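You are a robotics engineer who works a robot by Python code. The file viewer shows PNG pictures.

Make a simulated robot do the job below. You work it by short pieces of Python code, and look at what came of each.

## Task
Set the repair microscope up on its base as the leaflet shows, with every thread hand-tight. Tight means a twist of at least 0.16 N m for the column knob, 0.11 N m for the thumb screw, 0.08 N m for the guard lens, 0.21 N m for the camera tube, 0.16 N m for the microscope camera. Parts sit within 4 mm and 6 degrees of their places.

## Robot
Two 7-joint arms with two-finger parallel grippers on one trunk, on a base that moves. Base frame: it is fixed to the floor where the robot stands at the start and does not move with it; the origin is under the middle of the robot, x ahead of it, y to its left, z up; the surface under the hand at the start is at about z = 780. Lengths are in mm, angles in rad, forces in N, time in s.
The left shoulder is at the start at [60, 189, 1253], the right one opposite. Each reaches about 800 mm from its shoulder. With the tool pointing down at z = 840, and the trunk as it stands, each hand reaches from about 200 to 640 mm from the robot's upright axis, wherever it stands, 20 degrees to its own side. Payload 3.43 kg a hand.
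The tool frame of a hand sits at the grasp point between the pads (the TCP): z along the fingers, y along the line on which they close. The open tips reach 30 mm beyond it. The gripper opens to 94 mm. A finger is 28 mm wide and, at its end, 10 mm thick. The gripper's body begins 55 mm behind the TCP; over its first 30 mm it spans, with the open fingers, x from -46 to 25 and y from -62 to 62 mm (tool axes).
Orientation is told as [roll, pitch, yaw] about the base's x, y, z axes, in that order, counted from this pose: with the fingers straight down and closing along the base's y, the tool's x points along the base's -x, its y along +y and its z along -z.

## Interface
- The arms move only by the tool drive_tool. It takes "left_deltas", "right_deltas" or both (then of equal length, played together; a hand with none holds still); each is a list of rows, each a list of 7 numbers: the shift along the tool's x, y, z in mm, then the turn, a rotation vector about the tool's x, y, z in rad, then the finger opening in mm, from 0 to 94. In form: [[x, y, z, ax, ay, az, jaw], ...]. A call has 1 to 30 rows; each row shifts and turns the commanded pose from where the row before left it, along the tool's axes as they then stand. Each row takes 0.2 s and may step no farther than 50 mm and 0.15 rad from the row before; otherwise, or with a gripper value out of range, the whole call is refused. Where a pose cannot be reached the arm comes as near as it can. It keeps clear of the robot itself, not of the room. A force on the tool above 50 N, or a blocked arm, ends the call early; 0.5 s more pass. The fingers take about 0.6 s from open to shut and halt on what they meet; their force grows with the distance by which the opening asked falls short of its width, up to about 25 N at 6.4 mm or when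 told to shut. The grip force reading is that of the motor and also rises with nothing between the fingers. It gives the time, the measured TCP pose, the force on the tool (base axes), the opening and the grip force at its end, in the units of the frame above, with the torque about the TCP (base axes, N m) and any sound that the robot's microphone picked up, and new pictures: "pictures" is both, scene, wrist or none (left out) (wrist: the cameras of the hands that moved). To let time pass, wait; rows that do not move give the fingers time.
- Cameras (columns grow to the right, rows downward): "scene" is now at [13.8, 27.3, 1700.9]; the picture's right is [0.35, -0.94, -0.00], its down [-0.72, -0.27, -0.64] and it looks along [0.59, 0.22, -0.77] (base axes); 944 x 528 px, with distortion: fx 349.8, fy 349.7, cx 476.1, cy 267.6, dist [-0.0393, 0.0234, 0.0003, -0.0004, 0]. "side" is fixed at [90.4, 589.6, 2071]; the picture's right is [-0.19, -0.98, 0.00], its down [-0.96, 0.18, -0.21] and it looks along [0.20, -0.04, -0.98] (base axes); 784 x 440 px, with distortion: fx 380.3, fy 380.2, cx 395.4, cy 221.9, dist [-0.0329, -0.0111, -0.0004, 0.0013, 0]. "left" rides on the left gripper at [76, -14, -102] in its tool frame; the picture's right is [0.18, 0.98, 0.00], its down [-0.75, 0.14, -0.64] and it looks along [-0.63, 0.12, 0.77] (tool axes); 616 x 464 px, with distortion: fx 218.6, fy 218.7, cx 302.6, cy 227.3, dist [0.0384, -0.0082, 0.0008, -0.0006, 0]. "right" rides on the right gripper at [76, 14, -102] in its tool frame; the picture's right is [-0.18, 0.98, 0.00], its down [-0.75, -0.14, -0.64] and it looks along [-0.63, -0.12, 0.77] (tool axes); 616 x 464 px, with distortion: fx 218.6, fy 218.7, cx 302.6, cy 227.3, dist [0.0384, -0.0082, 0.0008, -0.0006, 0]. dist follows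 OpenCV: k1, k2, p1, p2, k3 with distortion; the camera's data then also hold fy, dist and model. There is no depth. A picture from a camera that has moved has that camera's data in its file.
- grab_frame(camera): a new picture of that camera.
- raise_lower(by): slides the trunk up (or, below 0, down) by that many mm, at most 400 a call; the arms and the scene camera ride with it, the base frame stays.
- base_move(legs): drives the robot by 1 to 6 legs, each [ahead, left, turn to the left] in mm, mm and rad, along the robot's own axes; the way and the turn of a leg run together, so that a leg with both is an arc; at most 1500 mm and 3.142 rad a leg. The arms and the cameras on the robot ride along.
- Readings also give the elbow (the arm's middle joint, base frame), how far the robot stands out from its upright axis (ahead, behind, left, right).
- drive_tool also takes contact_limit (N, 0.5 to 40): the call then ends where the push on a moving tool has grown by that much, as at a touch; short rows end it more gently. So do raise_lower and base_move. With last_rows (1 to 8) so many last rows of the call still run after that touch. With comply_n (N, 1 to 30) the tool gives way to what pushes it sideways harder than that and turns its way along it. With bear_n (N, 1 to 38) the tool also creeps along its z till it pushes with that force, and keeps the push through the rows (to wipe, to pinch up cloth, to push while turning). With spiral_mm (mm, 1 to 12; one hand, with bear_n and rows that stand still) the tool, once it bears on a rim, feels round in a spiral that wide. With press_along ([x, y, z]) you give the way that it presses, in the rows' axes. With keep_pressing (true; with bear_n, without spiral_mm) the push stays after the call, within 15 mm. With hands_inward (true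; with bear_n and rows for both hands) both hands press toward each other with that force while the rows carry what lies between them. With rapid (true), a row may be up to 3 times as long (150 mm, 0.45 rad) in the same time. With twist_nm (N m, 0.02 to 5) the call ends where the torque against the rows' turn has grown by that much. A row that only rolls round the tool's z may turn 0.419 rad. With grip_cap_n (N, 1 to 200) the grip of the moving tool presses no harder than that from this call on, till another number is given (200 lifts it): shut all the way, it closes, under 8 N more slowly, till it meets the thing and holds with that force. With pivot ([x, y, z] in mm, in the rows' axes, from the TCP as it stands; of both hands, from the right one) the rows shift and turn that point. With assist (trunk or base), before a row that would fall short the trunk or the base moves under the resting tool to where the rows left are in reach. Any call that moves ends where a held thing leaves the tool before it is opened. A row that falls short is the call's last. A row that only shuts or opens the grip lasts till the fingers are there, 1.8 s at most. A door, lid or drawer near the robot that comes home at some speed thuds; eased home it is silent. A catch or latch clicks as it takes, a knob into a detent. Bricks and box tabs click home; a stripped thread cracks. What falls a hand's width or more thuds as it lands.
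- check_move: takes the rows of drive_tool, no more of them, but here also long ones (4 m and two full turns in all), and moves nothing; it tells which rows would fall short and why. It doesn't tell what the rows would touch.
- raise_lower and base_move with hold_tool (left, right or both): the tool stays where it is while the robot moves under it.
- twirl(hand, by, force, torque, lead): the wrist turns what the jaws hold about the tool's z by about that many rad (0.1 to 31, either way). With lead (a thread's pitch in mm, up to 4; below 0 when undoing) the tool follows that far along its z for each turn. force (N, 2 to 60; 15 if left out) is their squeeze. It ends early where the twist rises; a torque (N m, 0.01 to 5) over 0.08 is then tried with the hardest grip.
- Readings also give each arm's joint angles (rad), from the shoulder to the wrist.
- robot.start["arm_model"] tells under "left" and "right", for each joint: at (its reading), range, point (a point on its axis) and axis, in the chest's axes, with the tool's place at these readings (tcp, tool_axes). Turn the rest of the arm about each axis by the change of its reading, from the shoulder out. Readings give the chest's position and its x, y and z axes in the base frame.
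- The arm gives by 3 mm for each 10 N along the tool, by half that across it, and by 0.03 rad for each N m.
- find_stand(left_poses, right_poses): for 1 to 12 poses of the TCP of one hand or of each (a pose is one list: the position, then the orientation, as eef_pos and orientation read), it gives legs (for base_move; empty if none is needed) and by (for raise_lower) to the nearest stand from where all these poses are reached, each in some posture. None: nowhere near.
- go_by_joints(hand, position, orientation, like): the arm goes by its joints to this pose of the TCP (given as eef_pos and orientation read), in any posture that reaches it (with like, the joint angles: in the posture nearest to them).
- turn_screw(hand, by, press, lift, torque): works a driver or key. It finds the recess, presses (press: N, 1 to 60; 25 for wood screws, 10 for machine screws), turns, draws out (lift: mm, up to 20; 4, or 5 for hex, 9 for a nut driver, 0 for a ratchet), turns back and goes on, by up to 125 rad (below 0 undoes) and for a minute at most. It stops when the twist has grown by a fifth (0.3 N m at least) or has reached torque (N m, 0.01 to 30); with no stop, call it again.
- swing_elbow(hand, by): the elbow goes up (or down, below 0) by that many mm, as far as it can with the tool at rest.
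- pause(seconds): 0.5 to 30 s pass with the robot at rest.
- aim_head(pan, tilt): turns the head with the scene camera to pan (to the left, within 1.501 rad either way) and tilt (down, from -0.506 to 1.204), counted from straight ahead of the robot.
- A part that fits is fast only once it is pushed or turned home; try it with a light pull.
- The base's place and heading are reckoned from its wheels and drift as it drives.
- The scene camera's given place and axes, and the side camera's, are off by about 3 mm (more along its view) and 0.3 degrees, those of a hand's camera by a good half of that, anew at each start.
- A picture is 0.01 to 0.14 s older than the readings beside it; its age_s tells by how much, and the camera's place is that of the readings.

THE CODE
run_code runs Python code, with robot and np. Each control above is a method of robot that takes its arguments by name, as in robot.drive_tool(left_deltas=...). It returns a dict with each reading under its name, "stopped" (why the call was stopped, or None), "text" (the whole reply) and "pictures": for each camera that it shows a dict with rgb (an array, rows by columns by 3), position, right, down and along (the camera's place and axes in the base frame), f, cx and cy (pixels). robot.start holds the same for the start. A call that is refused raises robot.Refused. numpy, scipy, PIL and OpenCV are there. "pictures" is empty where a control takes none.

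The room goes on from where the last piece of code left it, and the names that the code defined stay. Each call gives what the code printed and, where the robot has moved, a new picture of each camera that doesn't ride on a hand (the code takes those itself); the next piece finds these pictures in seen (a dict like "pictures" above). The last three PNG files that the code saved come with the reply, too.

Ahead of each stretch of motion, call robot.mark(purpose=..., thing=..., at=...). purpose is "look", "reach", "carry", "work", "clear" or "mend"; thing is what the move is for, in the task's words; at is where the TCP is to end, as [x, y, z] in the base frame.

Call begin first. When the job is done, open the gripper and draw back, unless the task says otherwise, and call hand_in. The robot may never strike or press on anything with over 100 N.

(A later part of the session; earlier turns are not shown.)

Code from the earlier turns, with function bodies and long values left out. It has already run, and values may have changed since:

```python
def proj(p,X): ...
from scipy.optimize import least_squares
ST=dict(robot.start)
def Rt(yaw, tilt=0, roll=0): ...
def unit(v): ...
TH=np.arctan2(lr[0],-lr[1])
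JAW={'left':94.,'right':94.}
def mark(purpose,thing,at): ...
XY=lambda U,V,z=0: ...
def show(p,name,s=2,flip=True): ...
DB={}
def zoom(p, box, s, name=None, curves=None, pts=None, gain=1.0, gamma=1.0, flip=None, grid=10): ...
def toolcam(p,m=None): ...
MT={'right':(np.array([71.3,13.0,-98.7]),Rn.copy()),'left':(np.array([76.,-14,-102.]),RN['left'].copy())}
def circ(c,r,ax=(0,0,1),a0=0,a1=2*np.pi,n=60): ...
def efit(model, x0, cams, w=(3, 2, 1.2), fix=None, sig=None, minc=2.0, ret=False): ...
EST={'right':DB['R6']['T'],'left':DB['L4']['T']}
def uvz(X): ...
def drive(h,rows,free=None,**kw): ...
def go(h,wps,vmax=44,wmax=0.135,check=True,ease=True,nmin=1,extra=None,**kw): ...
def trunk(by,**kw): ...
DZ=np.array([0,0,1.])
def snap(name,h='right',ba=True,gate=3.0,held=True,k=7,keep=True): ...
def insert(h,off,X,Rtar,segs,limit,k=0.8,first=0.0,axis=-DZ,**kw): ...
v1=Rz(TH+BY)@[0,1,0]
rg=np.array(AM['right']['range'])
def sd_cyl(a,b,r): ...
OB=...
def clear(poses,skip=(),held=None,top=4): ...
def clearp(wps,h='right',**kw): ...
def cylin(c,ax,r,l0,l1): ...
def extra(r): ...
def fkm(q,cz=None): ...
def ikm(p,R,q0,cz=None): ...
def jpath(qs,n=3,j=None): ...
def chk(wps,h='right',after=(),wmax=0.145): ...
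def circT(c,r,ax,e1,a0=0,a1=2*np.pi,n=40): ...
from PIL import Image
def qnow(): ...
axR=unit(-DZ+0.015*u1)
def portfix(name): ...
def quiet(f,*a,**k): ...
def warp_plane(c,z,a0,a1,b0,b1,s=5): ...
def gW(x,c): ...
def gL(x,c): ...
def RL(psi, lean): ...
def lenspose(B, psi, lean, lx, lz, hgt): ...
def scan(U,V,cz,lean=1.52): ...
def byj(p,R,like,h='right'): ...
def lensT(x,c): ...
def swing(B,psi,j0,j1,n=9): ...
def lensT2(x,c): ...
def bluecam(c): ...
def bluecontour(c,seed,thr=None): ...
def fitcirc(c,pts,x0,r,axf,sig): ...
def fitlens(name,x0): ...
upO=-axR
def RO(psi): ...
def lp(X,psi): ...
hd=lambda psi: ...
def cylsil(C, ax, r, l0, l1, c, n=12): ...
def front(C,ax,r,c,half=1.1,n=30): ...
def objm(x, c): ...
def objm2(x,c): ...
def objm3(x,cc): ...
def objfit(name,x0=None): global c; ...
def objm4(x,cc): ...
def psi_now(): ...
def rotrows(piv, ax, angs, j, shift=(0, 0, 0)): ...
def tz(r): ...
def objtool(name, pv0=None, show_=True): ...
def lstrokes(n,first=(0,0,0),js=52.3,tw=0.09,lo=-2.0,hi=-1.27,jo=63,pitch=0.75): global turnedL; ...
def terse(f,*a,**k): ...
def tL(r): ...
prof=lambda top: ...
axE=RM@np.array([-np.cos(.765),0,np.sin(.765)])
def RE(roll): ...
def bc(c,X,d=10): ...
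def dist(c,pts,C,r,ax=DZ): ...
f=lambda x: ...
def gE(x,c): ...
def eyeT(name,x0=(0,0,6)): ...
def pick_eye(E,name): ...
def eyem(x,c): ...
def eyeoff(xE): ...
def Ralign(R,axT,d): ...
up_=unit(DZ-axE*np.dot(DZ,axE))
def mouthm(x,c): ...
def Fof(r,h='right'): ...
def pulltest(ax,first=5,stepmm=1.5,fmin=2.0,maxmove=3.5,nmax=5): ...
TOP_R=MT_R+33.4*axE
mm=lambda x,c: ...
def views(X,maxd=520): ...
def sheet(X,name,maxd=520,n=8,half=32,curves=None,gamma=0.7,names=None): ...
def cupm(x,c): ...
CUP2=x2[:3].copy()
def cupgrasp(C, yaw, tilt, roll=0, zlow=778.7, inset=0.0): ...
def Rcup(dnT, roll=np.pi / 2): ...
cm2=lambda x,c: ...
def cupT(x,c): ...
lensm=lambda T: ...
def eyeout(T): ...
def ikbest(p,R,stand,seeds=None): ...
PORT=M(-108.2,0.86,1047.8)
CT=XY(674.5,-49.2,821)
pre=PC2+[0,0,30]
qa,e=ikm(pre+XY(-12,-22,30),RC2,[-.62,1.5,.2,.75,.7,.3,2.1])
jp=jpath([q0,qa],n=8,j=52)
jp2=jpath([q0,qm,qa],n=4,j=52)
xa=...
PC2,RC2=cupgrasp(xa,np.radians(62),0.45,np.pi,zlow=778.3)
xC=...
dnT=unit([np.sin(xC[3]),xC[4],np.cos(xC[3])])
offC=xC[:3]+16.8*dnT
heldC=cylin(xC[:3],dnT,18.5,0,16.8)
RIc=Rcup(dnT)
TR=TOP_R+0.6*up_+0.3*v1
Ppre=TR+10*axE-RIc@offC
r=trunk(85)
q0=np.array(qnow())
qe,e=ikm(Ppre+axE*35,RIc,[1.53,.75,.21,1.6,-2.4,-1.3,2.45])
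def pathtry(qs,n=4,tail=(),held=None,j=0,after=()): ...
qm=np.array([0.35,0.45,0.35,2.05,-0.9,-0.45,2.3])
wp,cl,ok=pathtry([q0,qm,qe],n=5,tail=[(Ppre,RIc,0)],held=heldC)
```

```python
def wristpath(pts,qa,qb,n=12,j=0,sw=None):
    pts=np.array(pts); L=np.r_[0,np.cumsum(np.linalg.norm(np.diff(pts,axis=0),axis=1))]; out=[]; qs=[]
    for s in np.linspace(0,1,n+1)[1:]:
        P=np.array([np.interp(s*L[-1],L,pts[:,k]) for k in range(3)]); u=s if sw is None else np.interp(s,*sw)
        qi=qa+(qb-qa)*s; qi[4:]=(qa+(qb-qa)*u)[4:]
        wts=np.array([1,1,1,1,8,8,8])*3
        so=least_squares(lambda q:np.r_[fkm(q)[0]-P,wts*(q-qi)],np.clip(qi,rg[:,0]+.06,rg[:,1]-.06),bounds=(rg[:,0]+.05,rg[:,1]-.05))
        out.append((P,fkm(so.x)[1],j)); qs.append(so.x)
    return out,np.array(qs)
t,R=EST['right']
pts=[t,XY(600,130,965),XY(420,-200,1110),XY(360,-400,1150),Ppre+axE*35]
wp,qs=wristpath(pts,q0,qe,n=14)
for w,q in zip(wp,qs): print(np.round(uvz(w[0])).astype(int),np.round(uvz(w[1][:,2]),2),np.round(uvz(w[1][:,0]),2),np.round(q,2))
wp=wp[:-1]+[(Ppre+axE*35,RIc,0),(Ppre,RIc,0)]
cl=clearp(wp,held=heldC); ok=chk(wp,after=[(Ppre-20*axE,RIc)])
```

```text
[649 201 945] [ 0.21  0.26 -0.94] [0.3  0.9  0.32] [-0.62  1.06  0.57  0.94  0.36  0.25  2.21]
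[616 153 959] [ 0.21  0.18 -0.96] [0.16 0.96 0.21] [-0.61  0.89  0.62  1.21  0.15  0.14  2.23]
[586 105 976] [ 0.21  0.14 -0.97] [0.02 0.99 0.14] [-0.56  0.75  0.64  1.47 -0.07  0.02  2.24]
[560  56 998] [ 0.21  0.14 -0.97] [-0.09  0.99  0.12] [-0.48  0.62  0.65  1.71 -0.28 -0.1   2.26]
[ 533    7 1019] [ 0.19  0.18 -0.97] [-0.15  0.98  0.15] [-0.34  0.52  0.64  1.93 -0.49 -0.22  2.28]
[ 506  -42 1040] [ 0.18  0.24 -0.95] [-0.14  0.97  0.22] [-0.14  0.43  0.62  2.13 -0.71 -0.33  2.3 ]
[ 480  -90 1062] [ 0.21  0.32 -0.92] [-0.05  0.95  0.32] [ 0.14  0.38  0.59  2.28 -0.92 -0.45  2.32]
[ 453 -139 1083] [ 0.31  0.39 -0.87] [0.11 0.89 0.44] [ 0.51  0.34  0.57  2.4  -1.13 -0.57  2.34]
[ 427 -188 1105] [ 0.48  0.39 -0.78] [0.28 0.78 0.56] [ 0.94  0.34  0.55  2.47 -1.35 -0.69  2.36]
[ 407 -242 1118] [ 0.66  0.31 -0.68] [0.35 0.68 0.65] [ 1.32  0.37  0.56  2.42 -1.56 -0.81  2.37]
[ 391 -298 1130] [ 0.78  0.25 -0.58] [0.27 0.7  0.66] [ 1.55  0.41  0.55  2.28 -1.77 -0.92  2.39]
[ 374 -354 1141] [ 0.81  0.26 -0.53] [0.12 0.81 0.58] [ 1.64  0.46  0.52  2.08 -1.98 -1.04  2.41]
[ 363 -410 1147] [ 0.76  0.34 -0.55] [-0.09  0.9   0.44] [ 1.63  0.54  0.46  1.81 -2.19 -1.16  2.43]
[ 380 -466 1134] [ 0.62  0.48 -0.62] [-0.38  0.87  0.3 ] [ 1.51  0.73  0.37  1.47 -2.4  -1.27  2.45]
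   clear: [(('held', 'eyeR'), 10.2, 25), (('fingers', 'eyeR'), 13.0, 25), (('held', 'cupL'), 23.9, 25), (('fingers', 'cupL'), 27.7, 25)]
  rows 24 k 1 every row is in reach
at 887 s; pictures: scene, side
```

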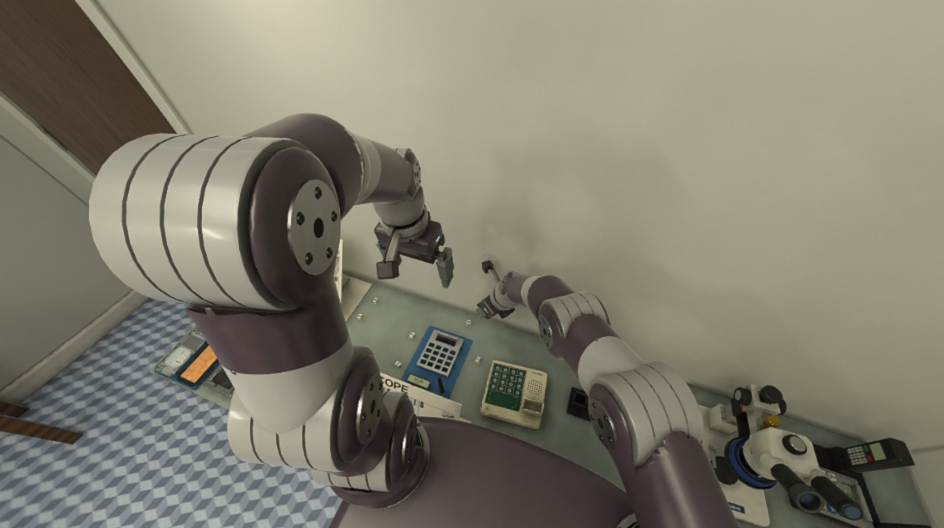

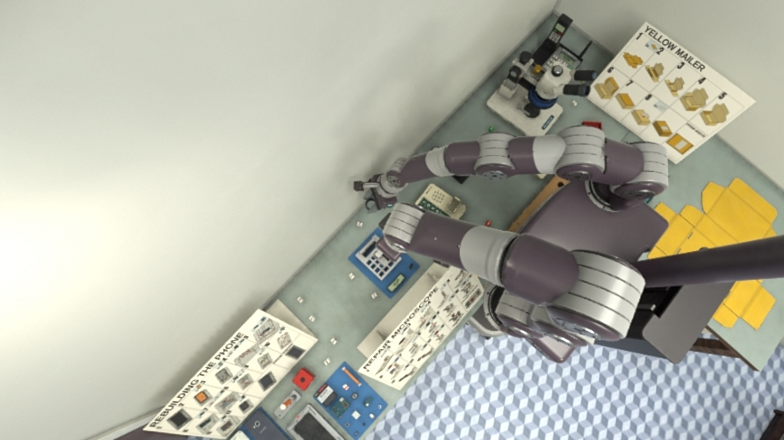

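```python
mark('carry','eye cup',Ppre-16*axE)
r=go('right',wp,vmax=44); print(r['stopped'],extra(r))
c=snap('R176',gate=5,k=8,keep=False); show(DB['R176'],'b.png',2.5)
ct=toolcam(DB['R176'],MT['right']); t,R=EST['right']
uv=proj(c,TR); box=(uv[0]-38,uv[1]-38,uv[0]+38,uv[1]+42)
cur=[circT(TR,9.45,axE,DZ),circT(TR-axE*6.3,15.7,axE,DZ)]+[(t+cv@R.T,3) for cv in cupT(xC,ct)]
a=zoom(c,box,9,None,gamma=0.5,gain=1.6); b=zoom(c,box,9,None,gamma=0.5,gain=1.6,curves=cur)
Image.fromarray(np.hstack([np.array(a),np.array(b)])).save('a.png')
print(np.dot(t+R@offC-TR,axE),np.dot(t+R@offC-TR,up_),np.dot(t+R@offC-TR,v1))
```

```text
right t 893.8 uvz [ 404.9 -462.2 1110. ] ori [ 0.862  0.306 -1.164] F [-1.4  0.4  0.2] T [ 0.   -0.01  0.03] w 34.8 g 24.2 q [ 1.47  0.83  0.26  1.56 -2.34 -1.21  2.41] chest 1310.1 
   >> stops so far: 3, the hardest at 74 N
   read-pred [-0.1  1.8  0.5] [ 1. -5. -3.]
None []
R176 {'R116': 8, 'R100': 7, 'R45': 2, 'R35': 1, 'R107': 10, 'R39': 2, 'R63': 3, 'R48': 5}
BA 61 pics 3532 pts med px 0.17 mount [ 72.023  13.017 -99.014] [ 0.613 -2.593 -2.567] drift {7: array([7.202, 2.039, 8.291])}
   R176 inl 11 true-read [-0.2 -0.1 -0.2  1.5 -0.9  0. ]
   est [ 404.41 -463.68 1109.27] [ 0.861  0.305 -1.167]
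10.236388326955883 -0.4112777218446556 0.1868378069759411
at 894 s; pictures: scene, side, b.png, a.png
```

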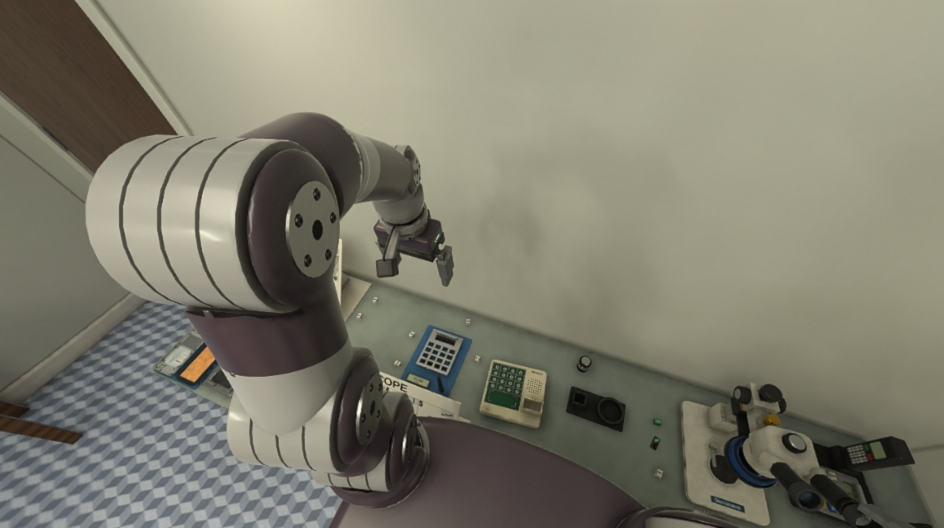

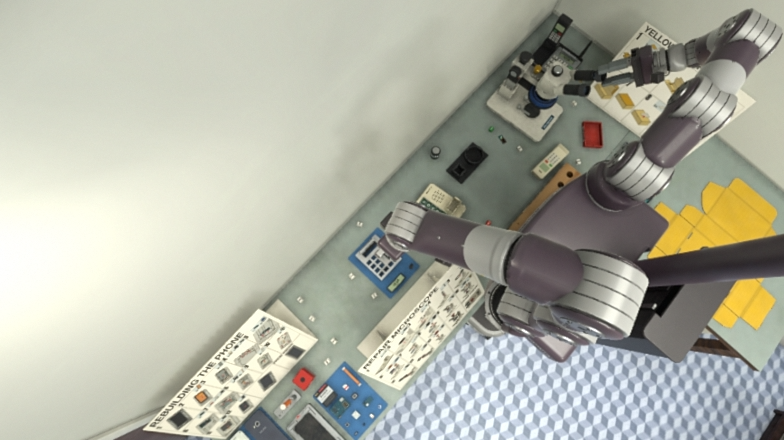

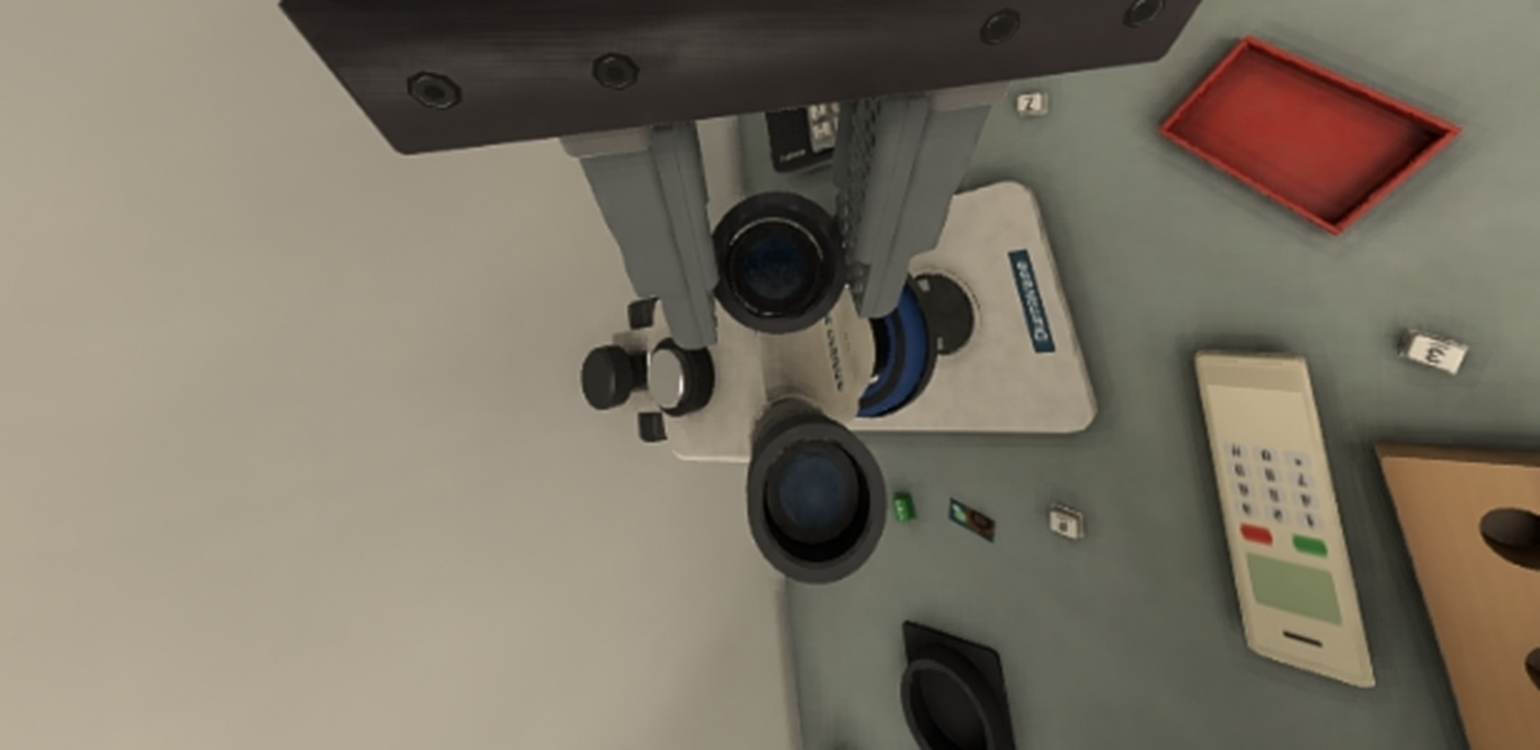

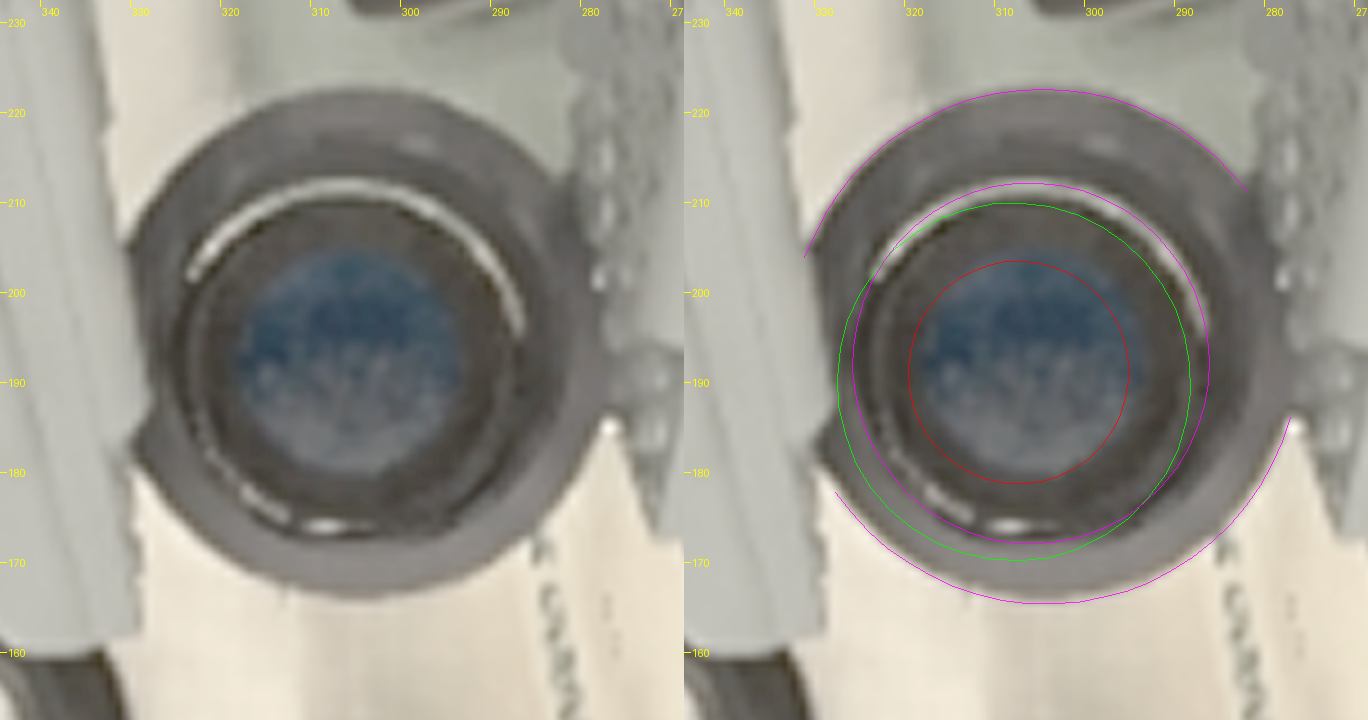

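```python
xo=efit(lensm(TR),[-1.3,-.9,0],[c],w=(1.8,1.2,1),fix=[2],minc=1.2)
xC2=efit(lambda x,c:cupT(x,c)[:2],list(xC),[ct],w=(1.8,1.2,1),fix=[2,3,4,5]); print(xC2-xC)
off2=offC+(xC2-xC)[:3]
tgt=TR+xo[0]*up_+xo[1]*v1
gap=np.dot(t+R@off2-tgt,axE)
if np.hypot(xo[0]+1.3,xo[1]+.9)<0.7 and np.abs(xC2-xC).max()<0.8:
    mark('carry','eye cup',tgt-6.3*axE-RIc@off2)
    r=insert('right',off2,tgt,RIc,[(3,1.7),(8,1.5)],7,k=0.95,first=gap-6,axis=-axE)
    t,R=EST['right']; d=t+R@off2-tgt; print('depth',-np.dot(d,axE),np.dot(d,up_),np.dot(d,v1)); print(r['stopped'],np.dot(Fof(r),axE),extra(r))
    c=snap('R177',gate=5,k=8,keep=False); zoom(c,box,9,'b.png',gamma=0.5,gain=1.6)
```

```text
fit [-1.389 -0.846  0.   ] n 36 med 0.13
   fit [-2.768  0.058 23.791 -0.452  0.001 14.334] n 47 med 0.07
[-0.284  0.009  0.     0.     0.     0.   ]
   corr [-0.626 -0.824 -0.712] [-0.002  0.004  0.006]
right t 896.5 uvz [ 417.2 -464.7 1096.3] ori [ 0.859  0.309 -1.156] F [-1.3 -0.6  3.4] T [ 0.05 -0.11  0.  ] w 34.8 g 24.5 q [ 1.44  0.88  0.26  1.52 -2.33 -1.19  2.42] chest 1311.0 
   >> heard: snap | stops so far: 3, the hardest at 74 N
   read-pred [-2.  -1.1  2.3] [ 2. -1.  6.]
depth 10.31592805404249 0.11025164464930126 -0.1549947008760583
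None 3.34897685724713 ['heard: snap']
R177 {'R116': 6, 'R100': 7, 'R45': 1, 'R35': 0, 'R107': 10, 'R39': 5, 'R48': 7, 'R63': 5}
BA 61 pics 3532 pts med px 0.17 mount [ 72.019  13.023 -99.033] [ 0.64  -2.498 -2.559] drift {7: array([7.169, 1.924, 8.622])}
   R177 inl 10 true-read [-0.3 -0.2 -0.2  1.8 -0.1 -0.3]
   est [ 416.13 -464.8  1096.08] [ 0.857  0.308 -1.157]
at 896 s; pictures: scene, side, b.png
```

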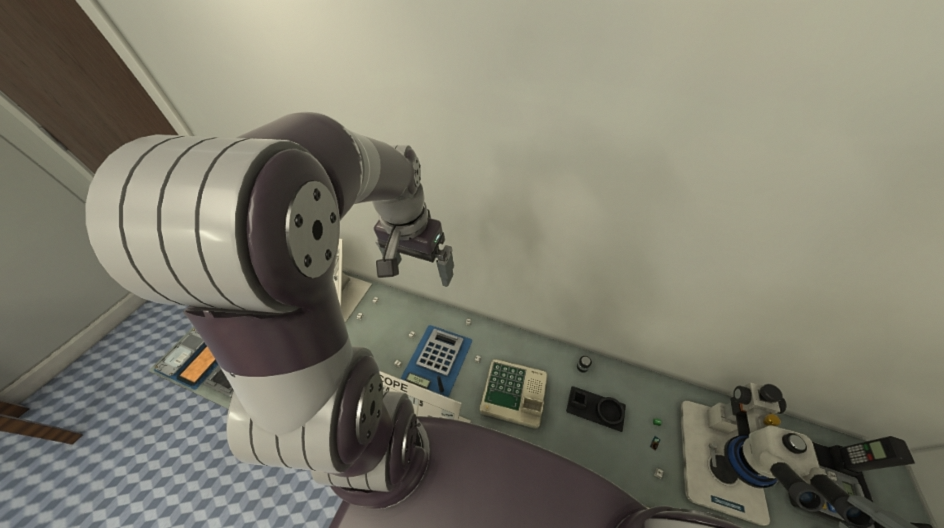

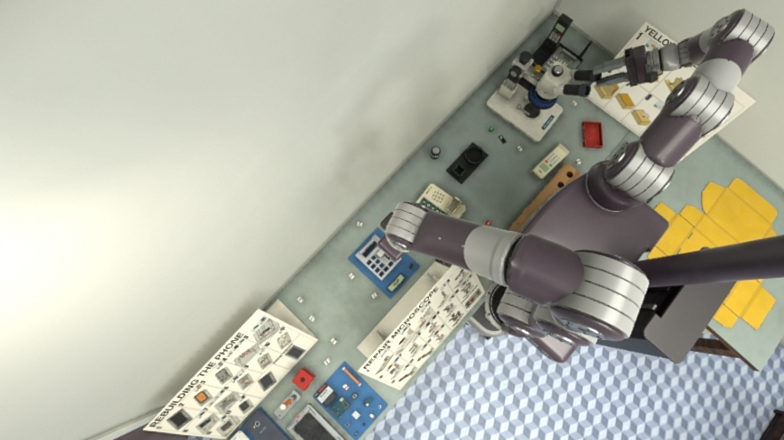

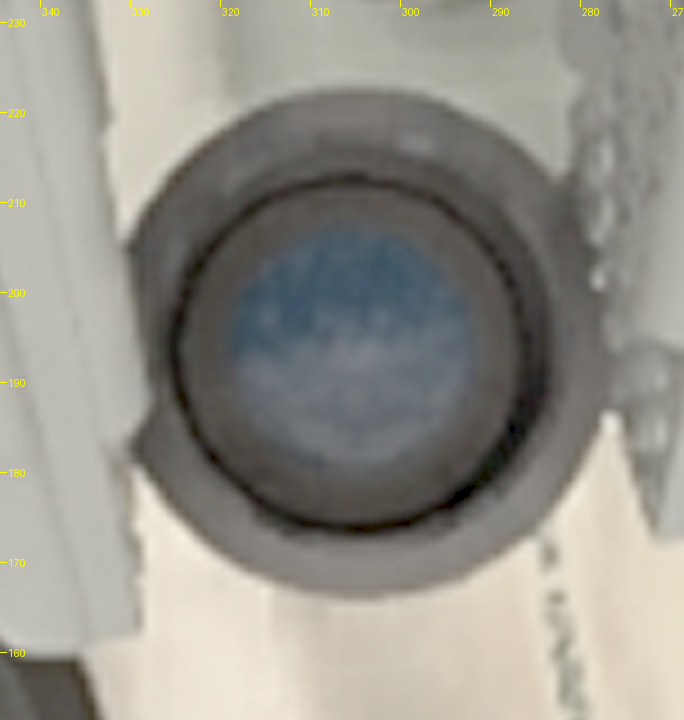

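```python
OB['cupR']=sd_cyl(TR-6.3*axE,TR+10.5*axE,18.5)
camsT=[DB[n]['c'] for n in ('R8','R7','R6','R173')]
x=efit(lambda x,c:[circ(np.array(x[:3]),x[3],n=50)],[*CT,12.4],camsT,w=(3,2,1.2,1)); print(uvz(x[:3]))
CT=x[:3].copy(); rS=x[3]
def tubem(x,c):
    C=CT.copy(); 
    P=lambda z:np.r_[C[:2],z]
    return [front(P(x[1]),DZ,x[0],c,1.0),front(P(x[2]),DZ,x[5],c,1.0),front(P(x[3]),DZ,x[5],c,1.0),front(P(x[4]),DZ,x[0],c,1.0)]+list(cylsil(P(780),P(812),x[0],c) if False else [])
sheet(CT-[0,0,18],'a.png',half=38,names=('R8','R7','R6','R173'),curves=lambda c:[circ(CT,rS)]+tubem([16,815.5,803,791,777,16.4],c),gamma=0.55)
```

```text
fit [572.05  361.414 820.411  12.399] n 152 med 0.14
[674.76  -50.59  820.411]
at 896 s; pictures: a.png
```

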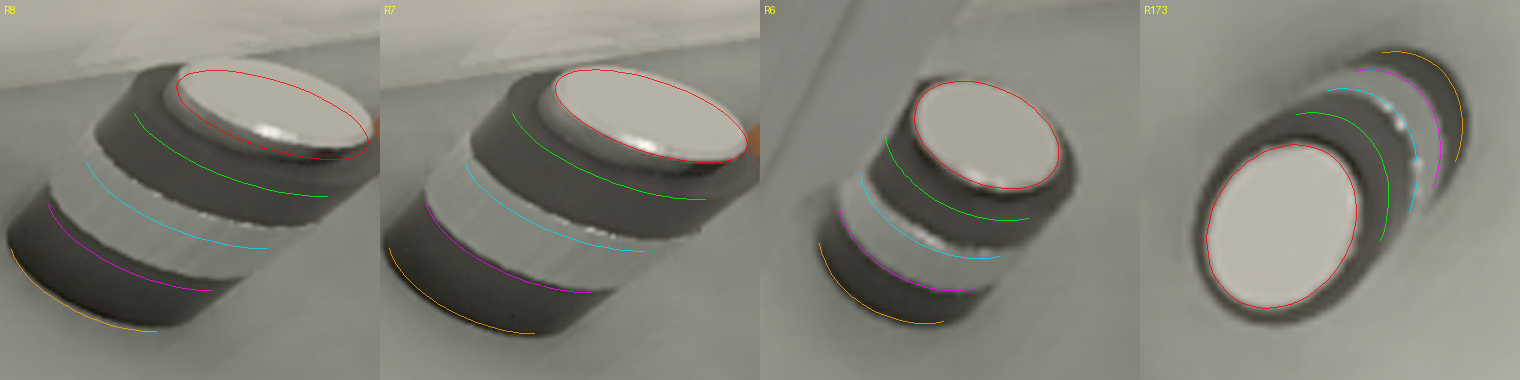

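```python
print(uvz(axR),uvz(upO))
GT=np.r_[CT[:2],818.5]; RT=Rt(TH+0.3)
t,R=EST['right']; w1=t+axE*36
qa,_=ikm(w1,R,qnow()); qb,e=ikm(GT+[0,0,45],RT,[-.16,1.3,.4,1,0,.4,-.1]); print(np.round(qb,2),e)
wpT,qs=wristpath([w1,XY(372,-380,1160),XY(470,-220,1090),XY(640,-80,930),GT+[0,0,45]],qa,qb,n=12,j=50)
for w,q in zip(wpT,qs): print(np.round(uvz(w[0])).astype(int),np.round(uvz(w[1][:,2]),2),np.round(uvz(w[1][:,0]),2),np.round(q,2))
wpT=wpT[:-1]+[(GT+[0,0,45],RT,50)]
J0=JAW['right']; JAW['right']=50
clearp([(w1,R,50)]+wpT,top=6); chk([(w1,R,50)]+wpT,after=[(GT,RT)]); JAW['right']=J0
```

```text
[ 0.015  0.001 -1.   ] [-0.015 -0.001  1.   ]
[-0.16  1.34  0.33  1.02  0.    0.45 -0.13] 3.2279145798456337e-05
[ 380 -418 1143] [ 0.73  0.35 -0.59] [-0.26  0.94  0.24] [ 1.56  0.56  0.42  1.81 -2.19 -1.12  2.23]
[ 378 -371 1156] [ 0.76  0.22 -0.61] [-0.14  0.97  0.17] [ 1.58  0.39  0.43  2.12 -1.99 -0.98  2.02]
[ 404 -328 1137] [ 0.7   0.23 -0.68] [-0.21  0.97  0.11] [ 1.43  0.37  0.44  2.27 -1.79 -0.84  1.8 ]
[ 431 -284 1118] [ 0.58  0.26 -0.77] [-0.39  0.92  0.01] [ 1.18  0.35  0.44  2.35 -1.59 -0.69  1.59]
[ 457 -241 1099] [ 0.44  0.28 -0.85] [-0.64  0.77 -0.08] [ 0.88  0.36  0.44  2.36 -1.4  -0.55  1.37]
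[ 487 -206 1074] [ 0.31  0.24 -0.92] [-0.84  0.52 -0.14] [ 0.57  0.41  0.45  2.29 -1.2  -0.41  1.16]
[ 521 -178 1042] [ 0.21  0.16 -0.96] [-0.95  0.27 -0.16] [ 0.32  0.51  0.47  2.15 -1.   -0.26  0.94]
[ 555 -150 1010] [ 0.15  0.07 -0.99] [-0.99  0.05 -0.15] [ 0.12  0.63  0.47  1.98 -0.8  -0.12  0.73]
[ 589 -122  978] [ 0.11 -0.01 -0.99] [-0.99 -0.11 -0.11] [-0.02  0.77  0.47  1.77 -0.6   0.02  0.52]
[623 -94 946] [ 0.08 -0.05 -1.  ] [-0.98 -0.21 -0.07] [-0.11  0.93  0.44  1.55 -0.4   0.17  0.3 ]
[651 -70 908] [ 0.04 -0.05 -1.  ] [-0.96 -0.26 -0.03] [-0.16  1.11  0.4   1.3  -0.2   0.31  0.09]
[675 -51 864] [ 0.  0. -1.] [-0.96 -0.3  -0.  ] [-0.16  1.34  0.33  1.02  0.    0.45 -0.13]
   clear: [(('fingers', 'cupR'), 8.7, 0), (('fingers', 'ctube'), 10.6, 21), (('fingers', 'eyeR'), 19.3, 0), (('housing', 'wall'), 30.4, 21), (('wrist', 'wall'), 31.5, 21), (('fingers', 'deskphone'), 33.9, 21)]
  rows 21 k 1 every row is in reach
at 896 s; pictures: scene, side
```

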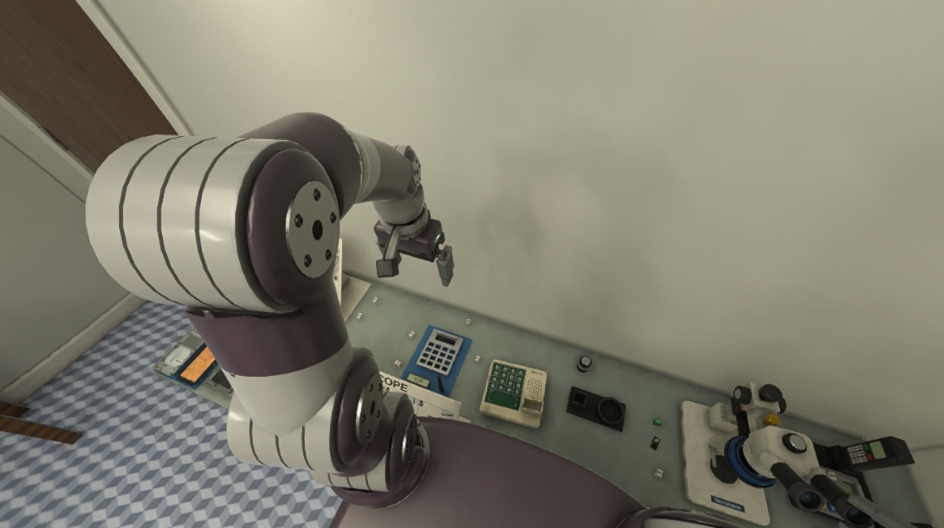

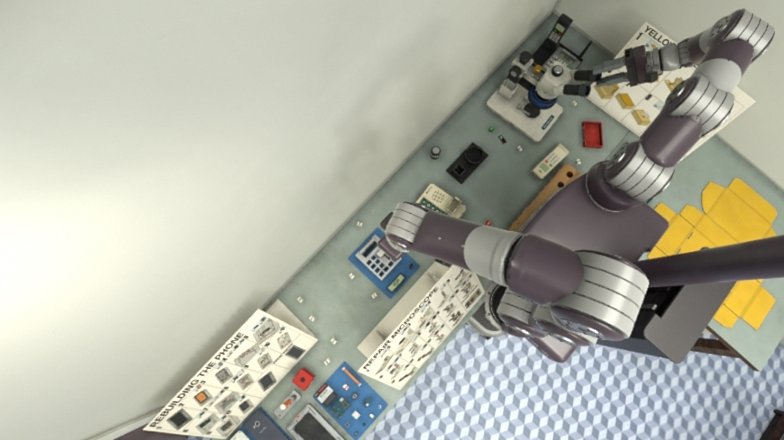

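```python
t,R=EST['right']; w1=t+axE*36
mark('clear','eye cup',w1)
r=drive('right',[[0,0,0,0,0,0,50]])
r=go('right',[(w1,R,50)],vmax=18); print(extra(r))
c=snap('R178',gate=5,k=8,keep=False); show(DB['R178'],'a.png',2.5)
if not r['stopped']:
    mark('reach','camera tube',GT)
    r=go('right',wpT); print(r['stopped'],extra(r))
    c=snap('R179',gate=5,k=8,keep=False); show(DB['R179'],'b.png',2.5)
    x=efit(lambda x,c:[circ(np.array(x[:3]),12.42,n=50)],list(CT),[c],w=(3,2,1.2,1)); print(uvz(x))
    x=efit(lambda x,c:[circ(np.array(x[:3]),12.42,n=50)],list(CT),[c],w=(3,2,1.2,1),fix=[2]); print(uvz(x))
```

```text
right t 897.2 uvz [ 417.9 -463.7 1095.1] ori [ 0.859  0.309 -1.156] F [ 0.9  0.3 -0.2] T [0.   0.02 0.01] w 50.0 g 0.1 q [ 1.44  0.88  0.26  1.52 -2.33 -1.19  2.42] chest 1309.6 
   >> stops so far: 3, the hardest at 74 N
   read-pred [ 1.8  1.1 -1. ] [ 2. -1.  0.]
right t 898.2 uvz [ 392.5 -468.6 1118.7] ori [ 0.858  0.309 -1.157] F [0.5 0.4 0.1] T [-0.01 -0.02 -0.03] w 50.0 g 0.1 q [ 1.5   0.82  0.25  1.55 -2.38 -1.24  2.43] chest 1309.6 
   >> stops so far: 3, the hardest at 74 N
   read-pred [ 2.3 -1.9 -2.3] [ 1. -0. -0.]
[]
R178 {'R116': 8, 'R45': 1, 'R100': 7, 'R107': 8, 'R35': 0, 'R48': 5, 'R39': 3, 'R63': 3}
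BA 61 pics 3531 pts med px 0.17 mount [ 71.999  13.013 -98.989] [ 0.566 -2.525 -2.509] drift {7: array([7.798, 2.543, 9.968])}
   R178 inl 9 true-read [-0.  -0.1 -0.1  0.4 -0.4 -0.2]
   est [ 392.21 -467.85 1119.35] [ 0.858  0.308 -1.156]
right t 903.7 uvz [676.9 -52.3 864.1] ori [-0.003 -0.002  0.297] F [ 0.1 -0.3 -0.3] T [ 0.01 -0.02  0.01] w 50.0 g 0.1 q [-0.16  1.62 -0.26  1.4  -0.    0.37 -0.12] chest 1319.5 
   >> stops so far: 3, the hardest at 74 N
   read-pred [ 2.1 -1.7  0.6] [-2. -3. -3.]
None []
R179 {'R33': 5, 'R108': 7, 'R6': 11, 'R7': 21, 'R173': 8, 'R5': 5, 'R40': 2, 'R89': 3}
BA 61 pics 3551 pts med px 0.17 mount [ 72.049  13.026 -99.025] [ 0.482 -2.506 -2.454] drift {7: array([6.69 , 2.07 , 8.685])}
   R179 inl 32 true-read [-0.5  0.1 -0.1 -1.3  0.8  0.7]
   est [675.62 -52.15 864.12] [ 0.    -0.     0.294]
   fit [571.833 360.475 821.849] n 50 med 0.06
[674.027 -51.216 821.849]
   fit [572.339 360.968 820.411] n 50 med 0.16
[674.727 -51.121 820.411]
at 904 s; pictures: scene, side, a.png, b.png
```

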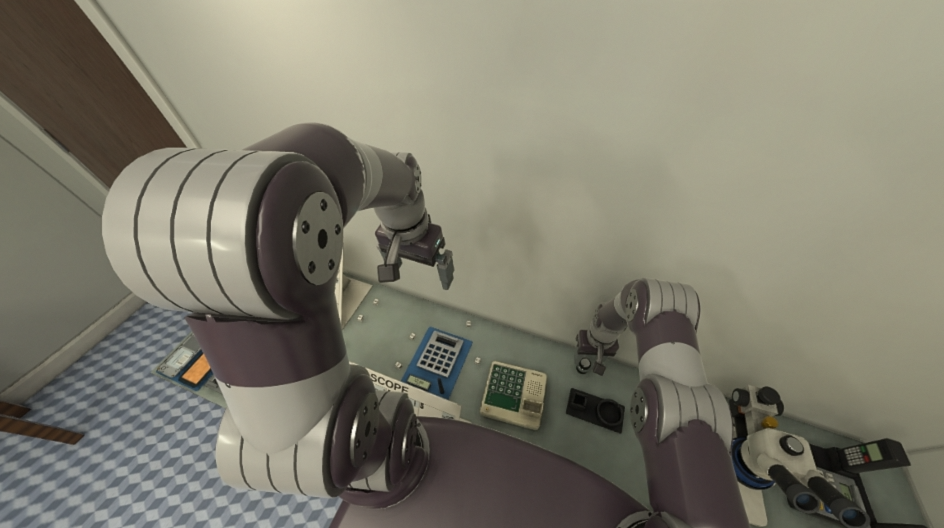

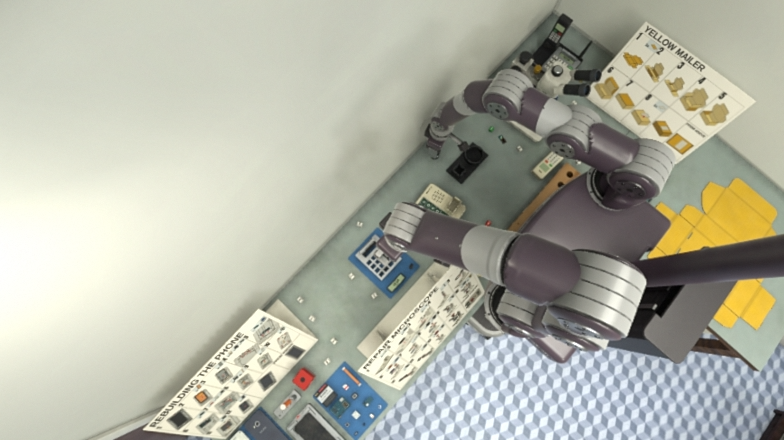

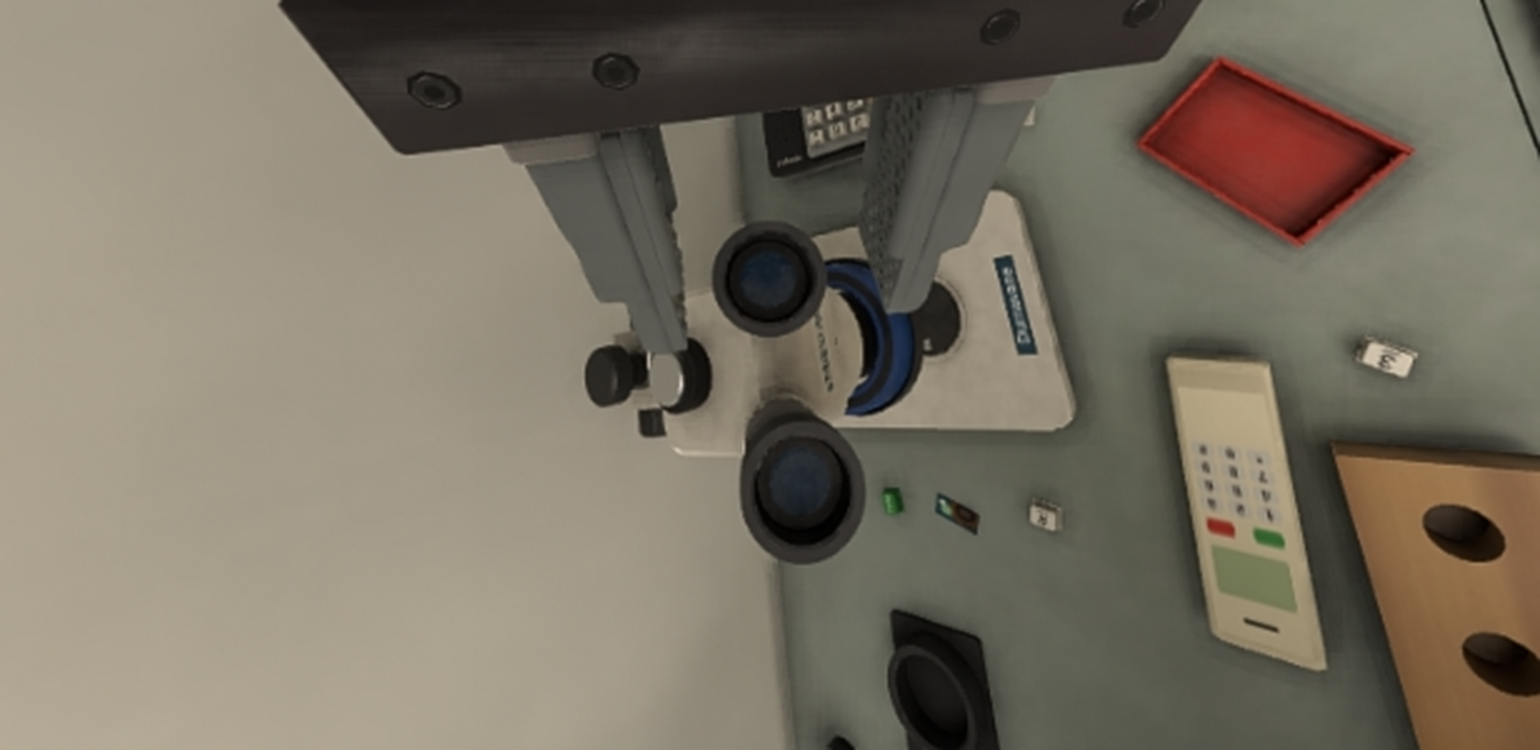

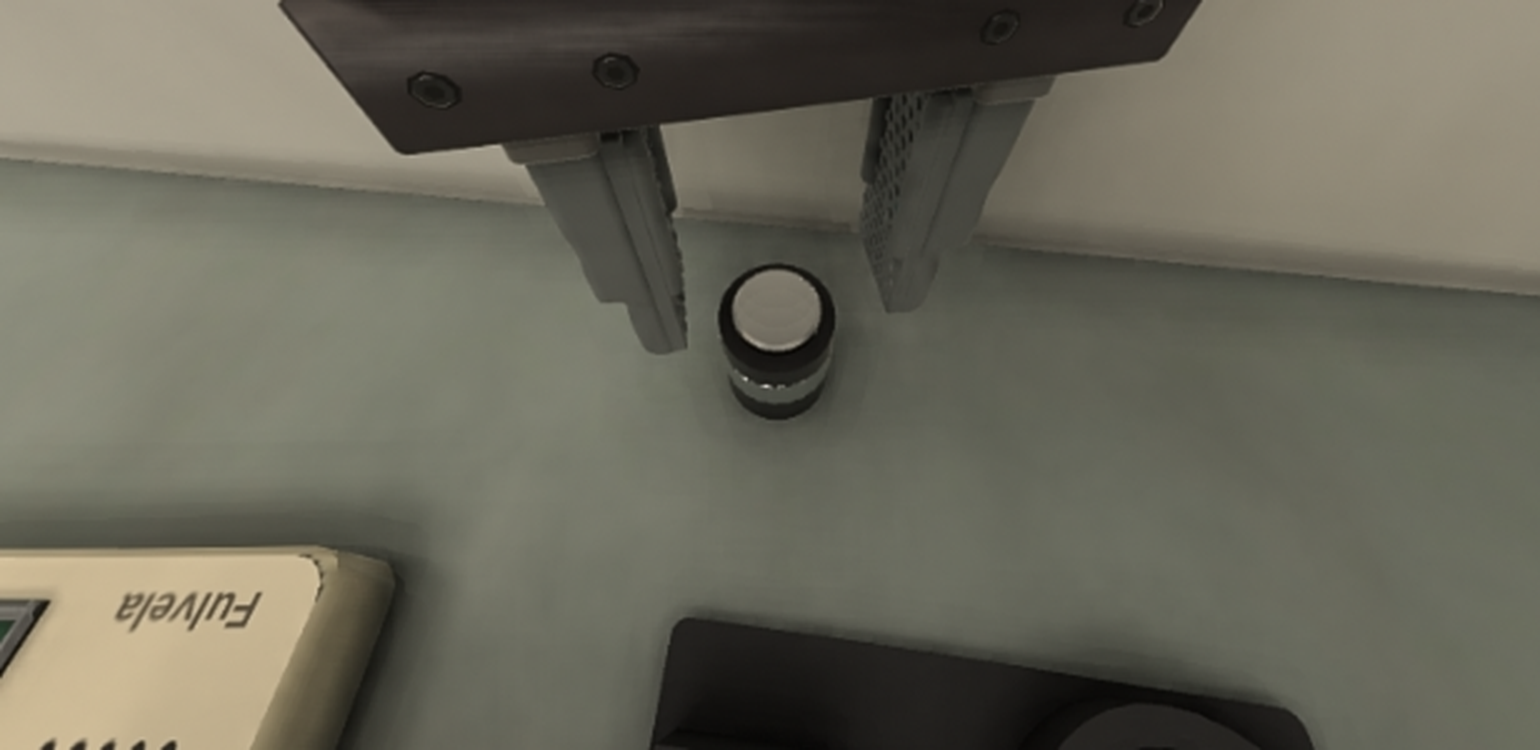

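```python
c=DB['R179']['c']
def tubeW(x,c):
    P=lambda z:np.array([x[0],x[1],z])
    return [circ(P(x[2]),12.42,n=50),front(P(777.2),DZ,x[3],c,1.1)]+cylsil(P(777),DZ,x[3],2,12,c)+cylsil(P(777),DZ,x[3],29,38,c)
xt=efit(tubeW,[*x[:2],821.3,16],[c],w=(2,1.2,1)); print(uvz(xt[:3]))
uv=proj(c,xt[:3]); zoom(c,(uv[0]-32,uv[1]-52,uv[0]+32,uv[1]+26),10,'a.png',gamma=0.55,gain=1.3,curves=tubeW(xt,c))
```

```text
fit [571.676 360.329 822.249  16.459] n 122 med 0.11
[673.814 -51.24  822.249]
at 904 s; pictures: a.png
```

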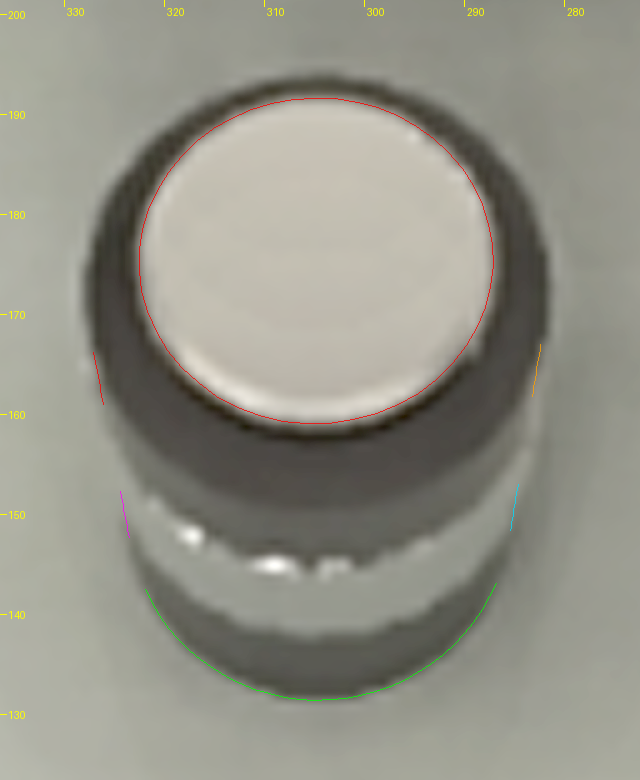

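```python
GT=np.r_[xt[:2],819.0]
mark('reach','camera tube',GT)
r=go('right',[(GT,RT,44)],vmax=16)
snap('R180',ba=False); ct=toolcam(DB['R180'],MT['right'])
def tubeT(x,c):
    ax=unit([x[3],x[4],1]); C=np.array(x[:3]); e=np.array([1.,0,0])
    return [circT(C,12.42,ax,e,n=50),circT(C+ax*x[5],16.46,ax,e,-1.0,1.0,24)]
xT=efit(tubeT,[0,0,-3.2,0,0,45],[ct],w=(3,2,1.2,1),fix=[3,4,5])
if not r['stopped'] and np.hypot(xT[0],xT[1])<3.5:
    rows=([[xT[0]*.9,xT[1]*.9,0,0,0,0,42]] if np.hypot(xT[0],xT[1])>0.6 else [])+[[0,0,0,0,0,0,0]]
    r=drive('right',rows,grip_cap_n=200); Tg=EST['right']
    if not r['stopped'] and 29<ST['right_width']<36:
        mark('carry','camera tube',PORT+[0,0,42])
        p0,R0=EST['right']; r=go('right',[(p0+XY(-3,0,32),R0,0)],vmax=16); print(extra(r))
        snap('R181',ba=False); ct=toolcam(DB['R181'],MT['right'])
        xT=efit(tubeT,[0,0,xT[2],0,0,45],[ct],w=(3,2,1.2,1),fix=[5])
        uv=proj(ct,xT[:3]); zoom(ct,(uv[0]-38,uv[1]-62,uv[0]+38,uv[1]+30),9,'a.png',gamma=0.55,gain=1.3,curves=tubeT(xT,ct))
```

```text
right t 905.7 uvz [673.  -49.1 818.5] ori [0.    0.003 0.302] F [0.2 1.1 0.1] T [-0.01  0.04  0.01] w 44.1 g 0.0 q [-0.17  1.74 -0.24  1.26 -0.    0.38 -0.12] chest 1313.2 
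   >> stops so far: 3, the hardest at 74 N
   read-pred [-0.8  2.2 -0.5] [-1.  3.  2.]
   est [673.61 -50.7  818.88] [-0.     0.001  0.301]
   fit [-0.568 -1.74  -2.749  0.     0.    45.   ] n 74 med 0.10
right t 906.6 uvz [673.  -49.9 819.1] ori [0.    0.004 0.302] F [0.7 0.6 2.1] T [ 0.01 -0.01  0.  ] w 32.9 g 25.1 q [-0.17  1.75 -0.24  1.25 -0.    0.39 -0.12] chest 1313.3 
   >> stops so far: 3, the hardest at 74 N
   read-pred [-1.6  2.1  0.2] [-1.  3.  2.]
right t 907.7 uvz [670.2 -51.1 850.3] ori [0.    0.004 0.302] F [-0.5  0.2 -0.8] T [ 0.02 -0.    0.  ] w 32.9 g 24.9 q [-0.17  1.63 -0.23  1.38 -0.    0.36 -0.12] chest 1313.2 
   >> stops so far: 3, the hardest at 74 N
   read-pred [-0.9  0.4 -0.6] [-1.  2.  1.]
[]
   est [670.93 -51.42 850.77] [-0.     0.002  0.301]
   fit [-0.124  0.302 -2.532 -0.001 -0.005 45.   ] n 70 med 0.10
at 908 s; pictures: scene, side, a.png
```

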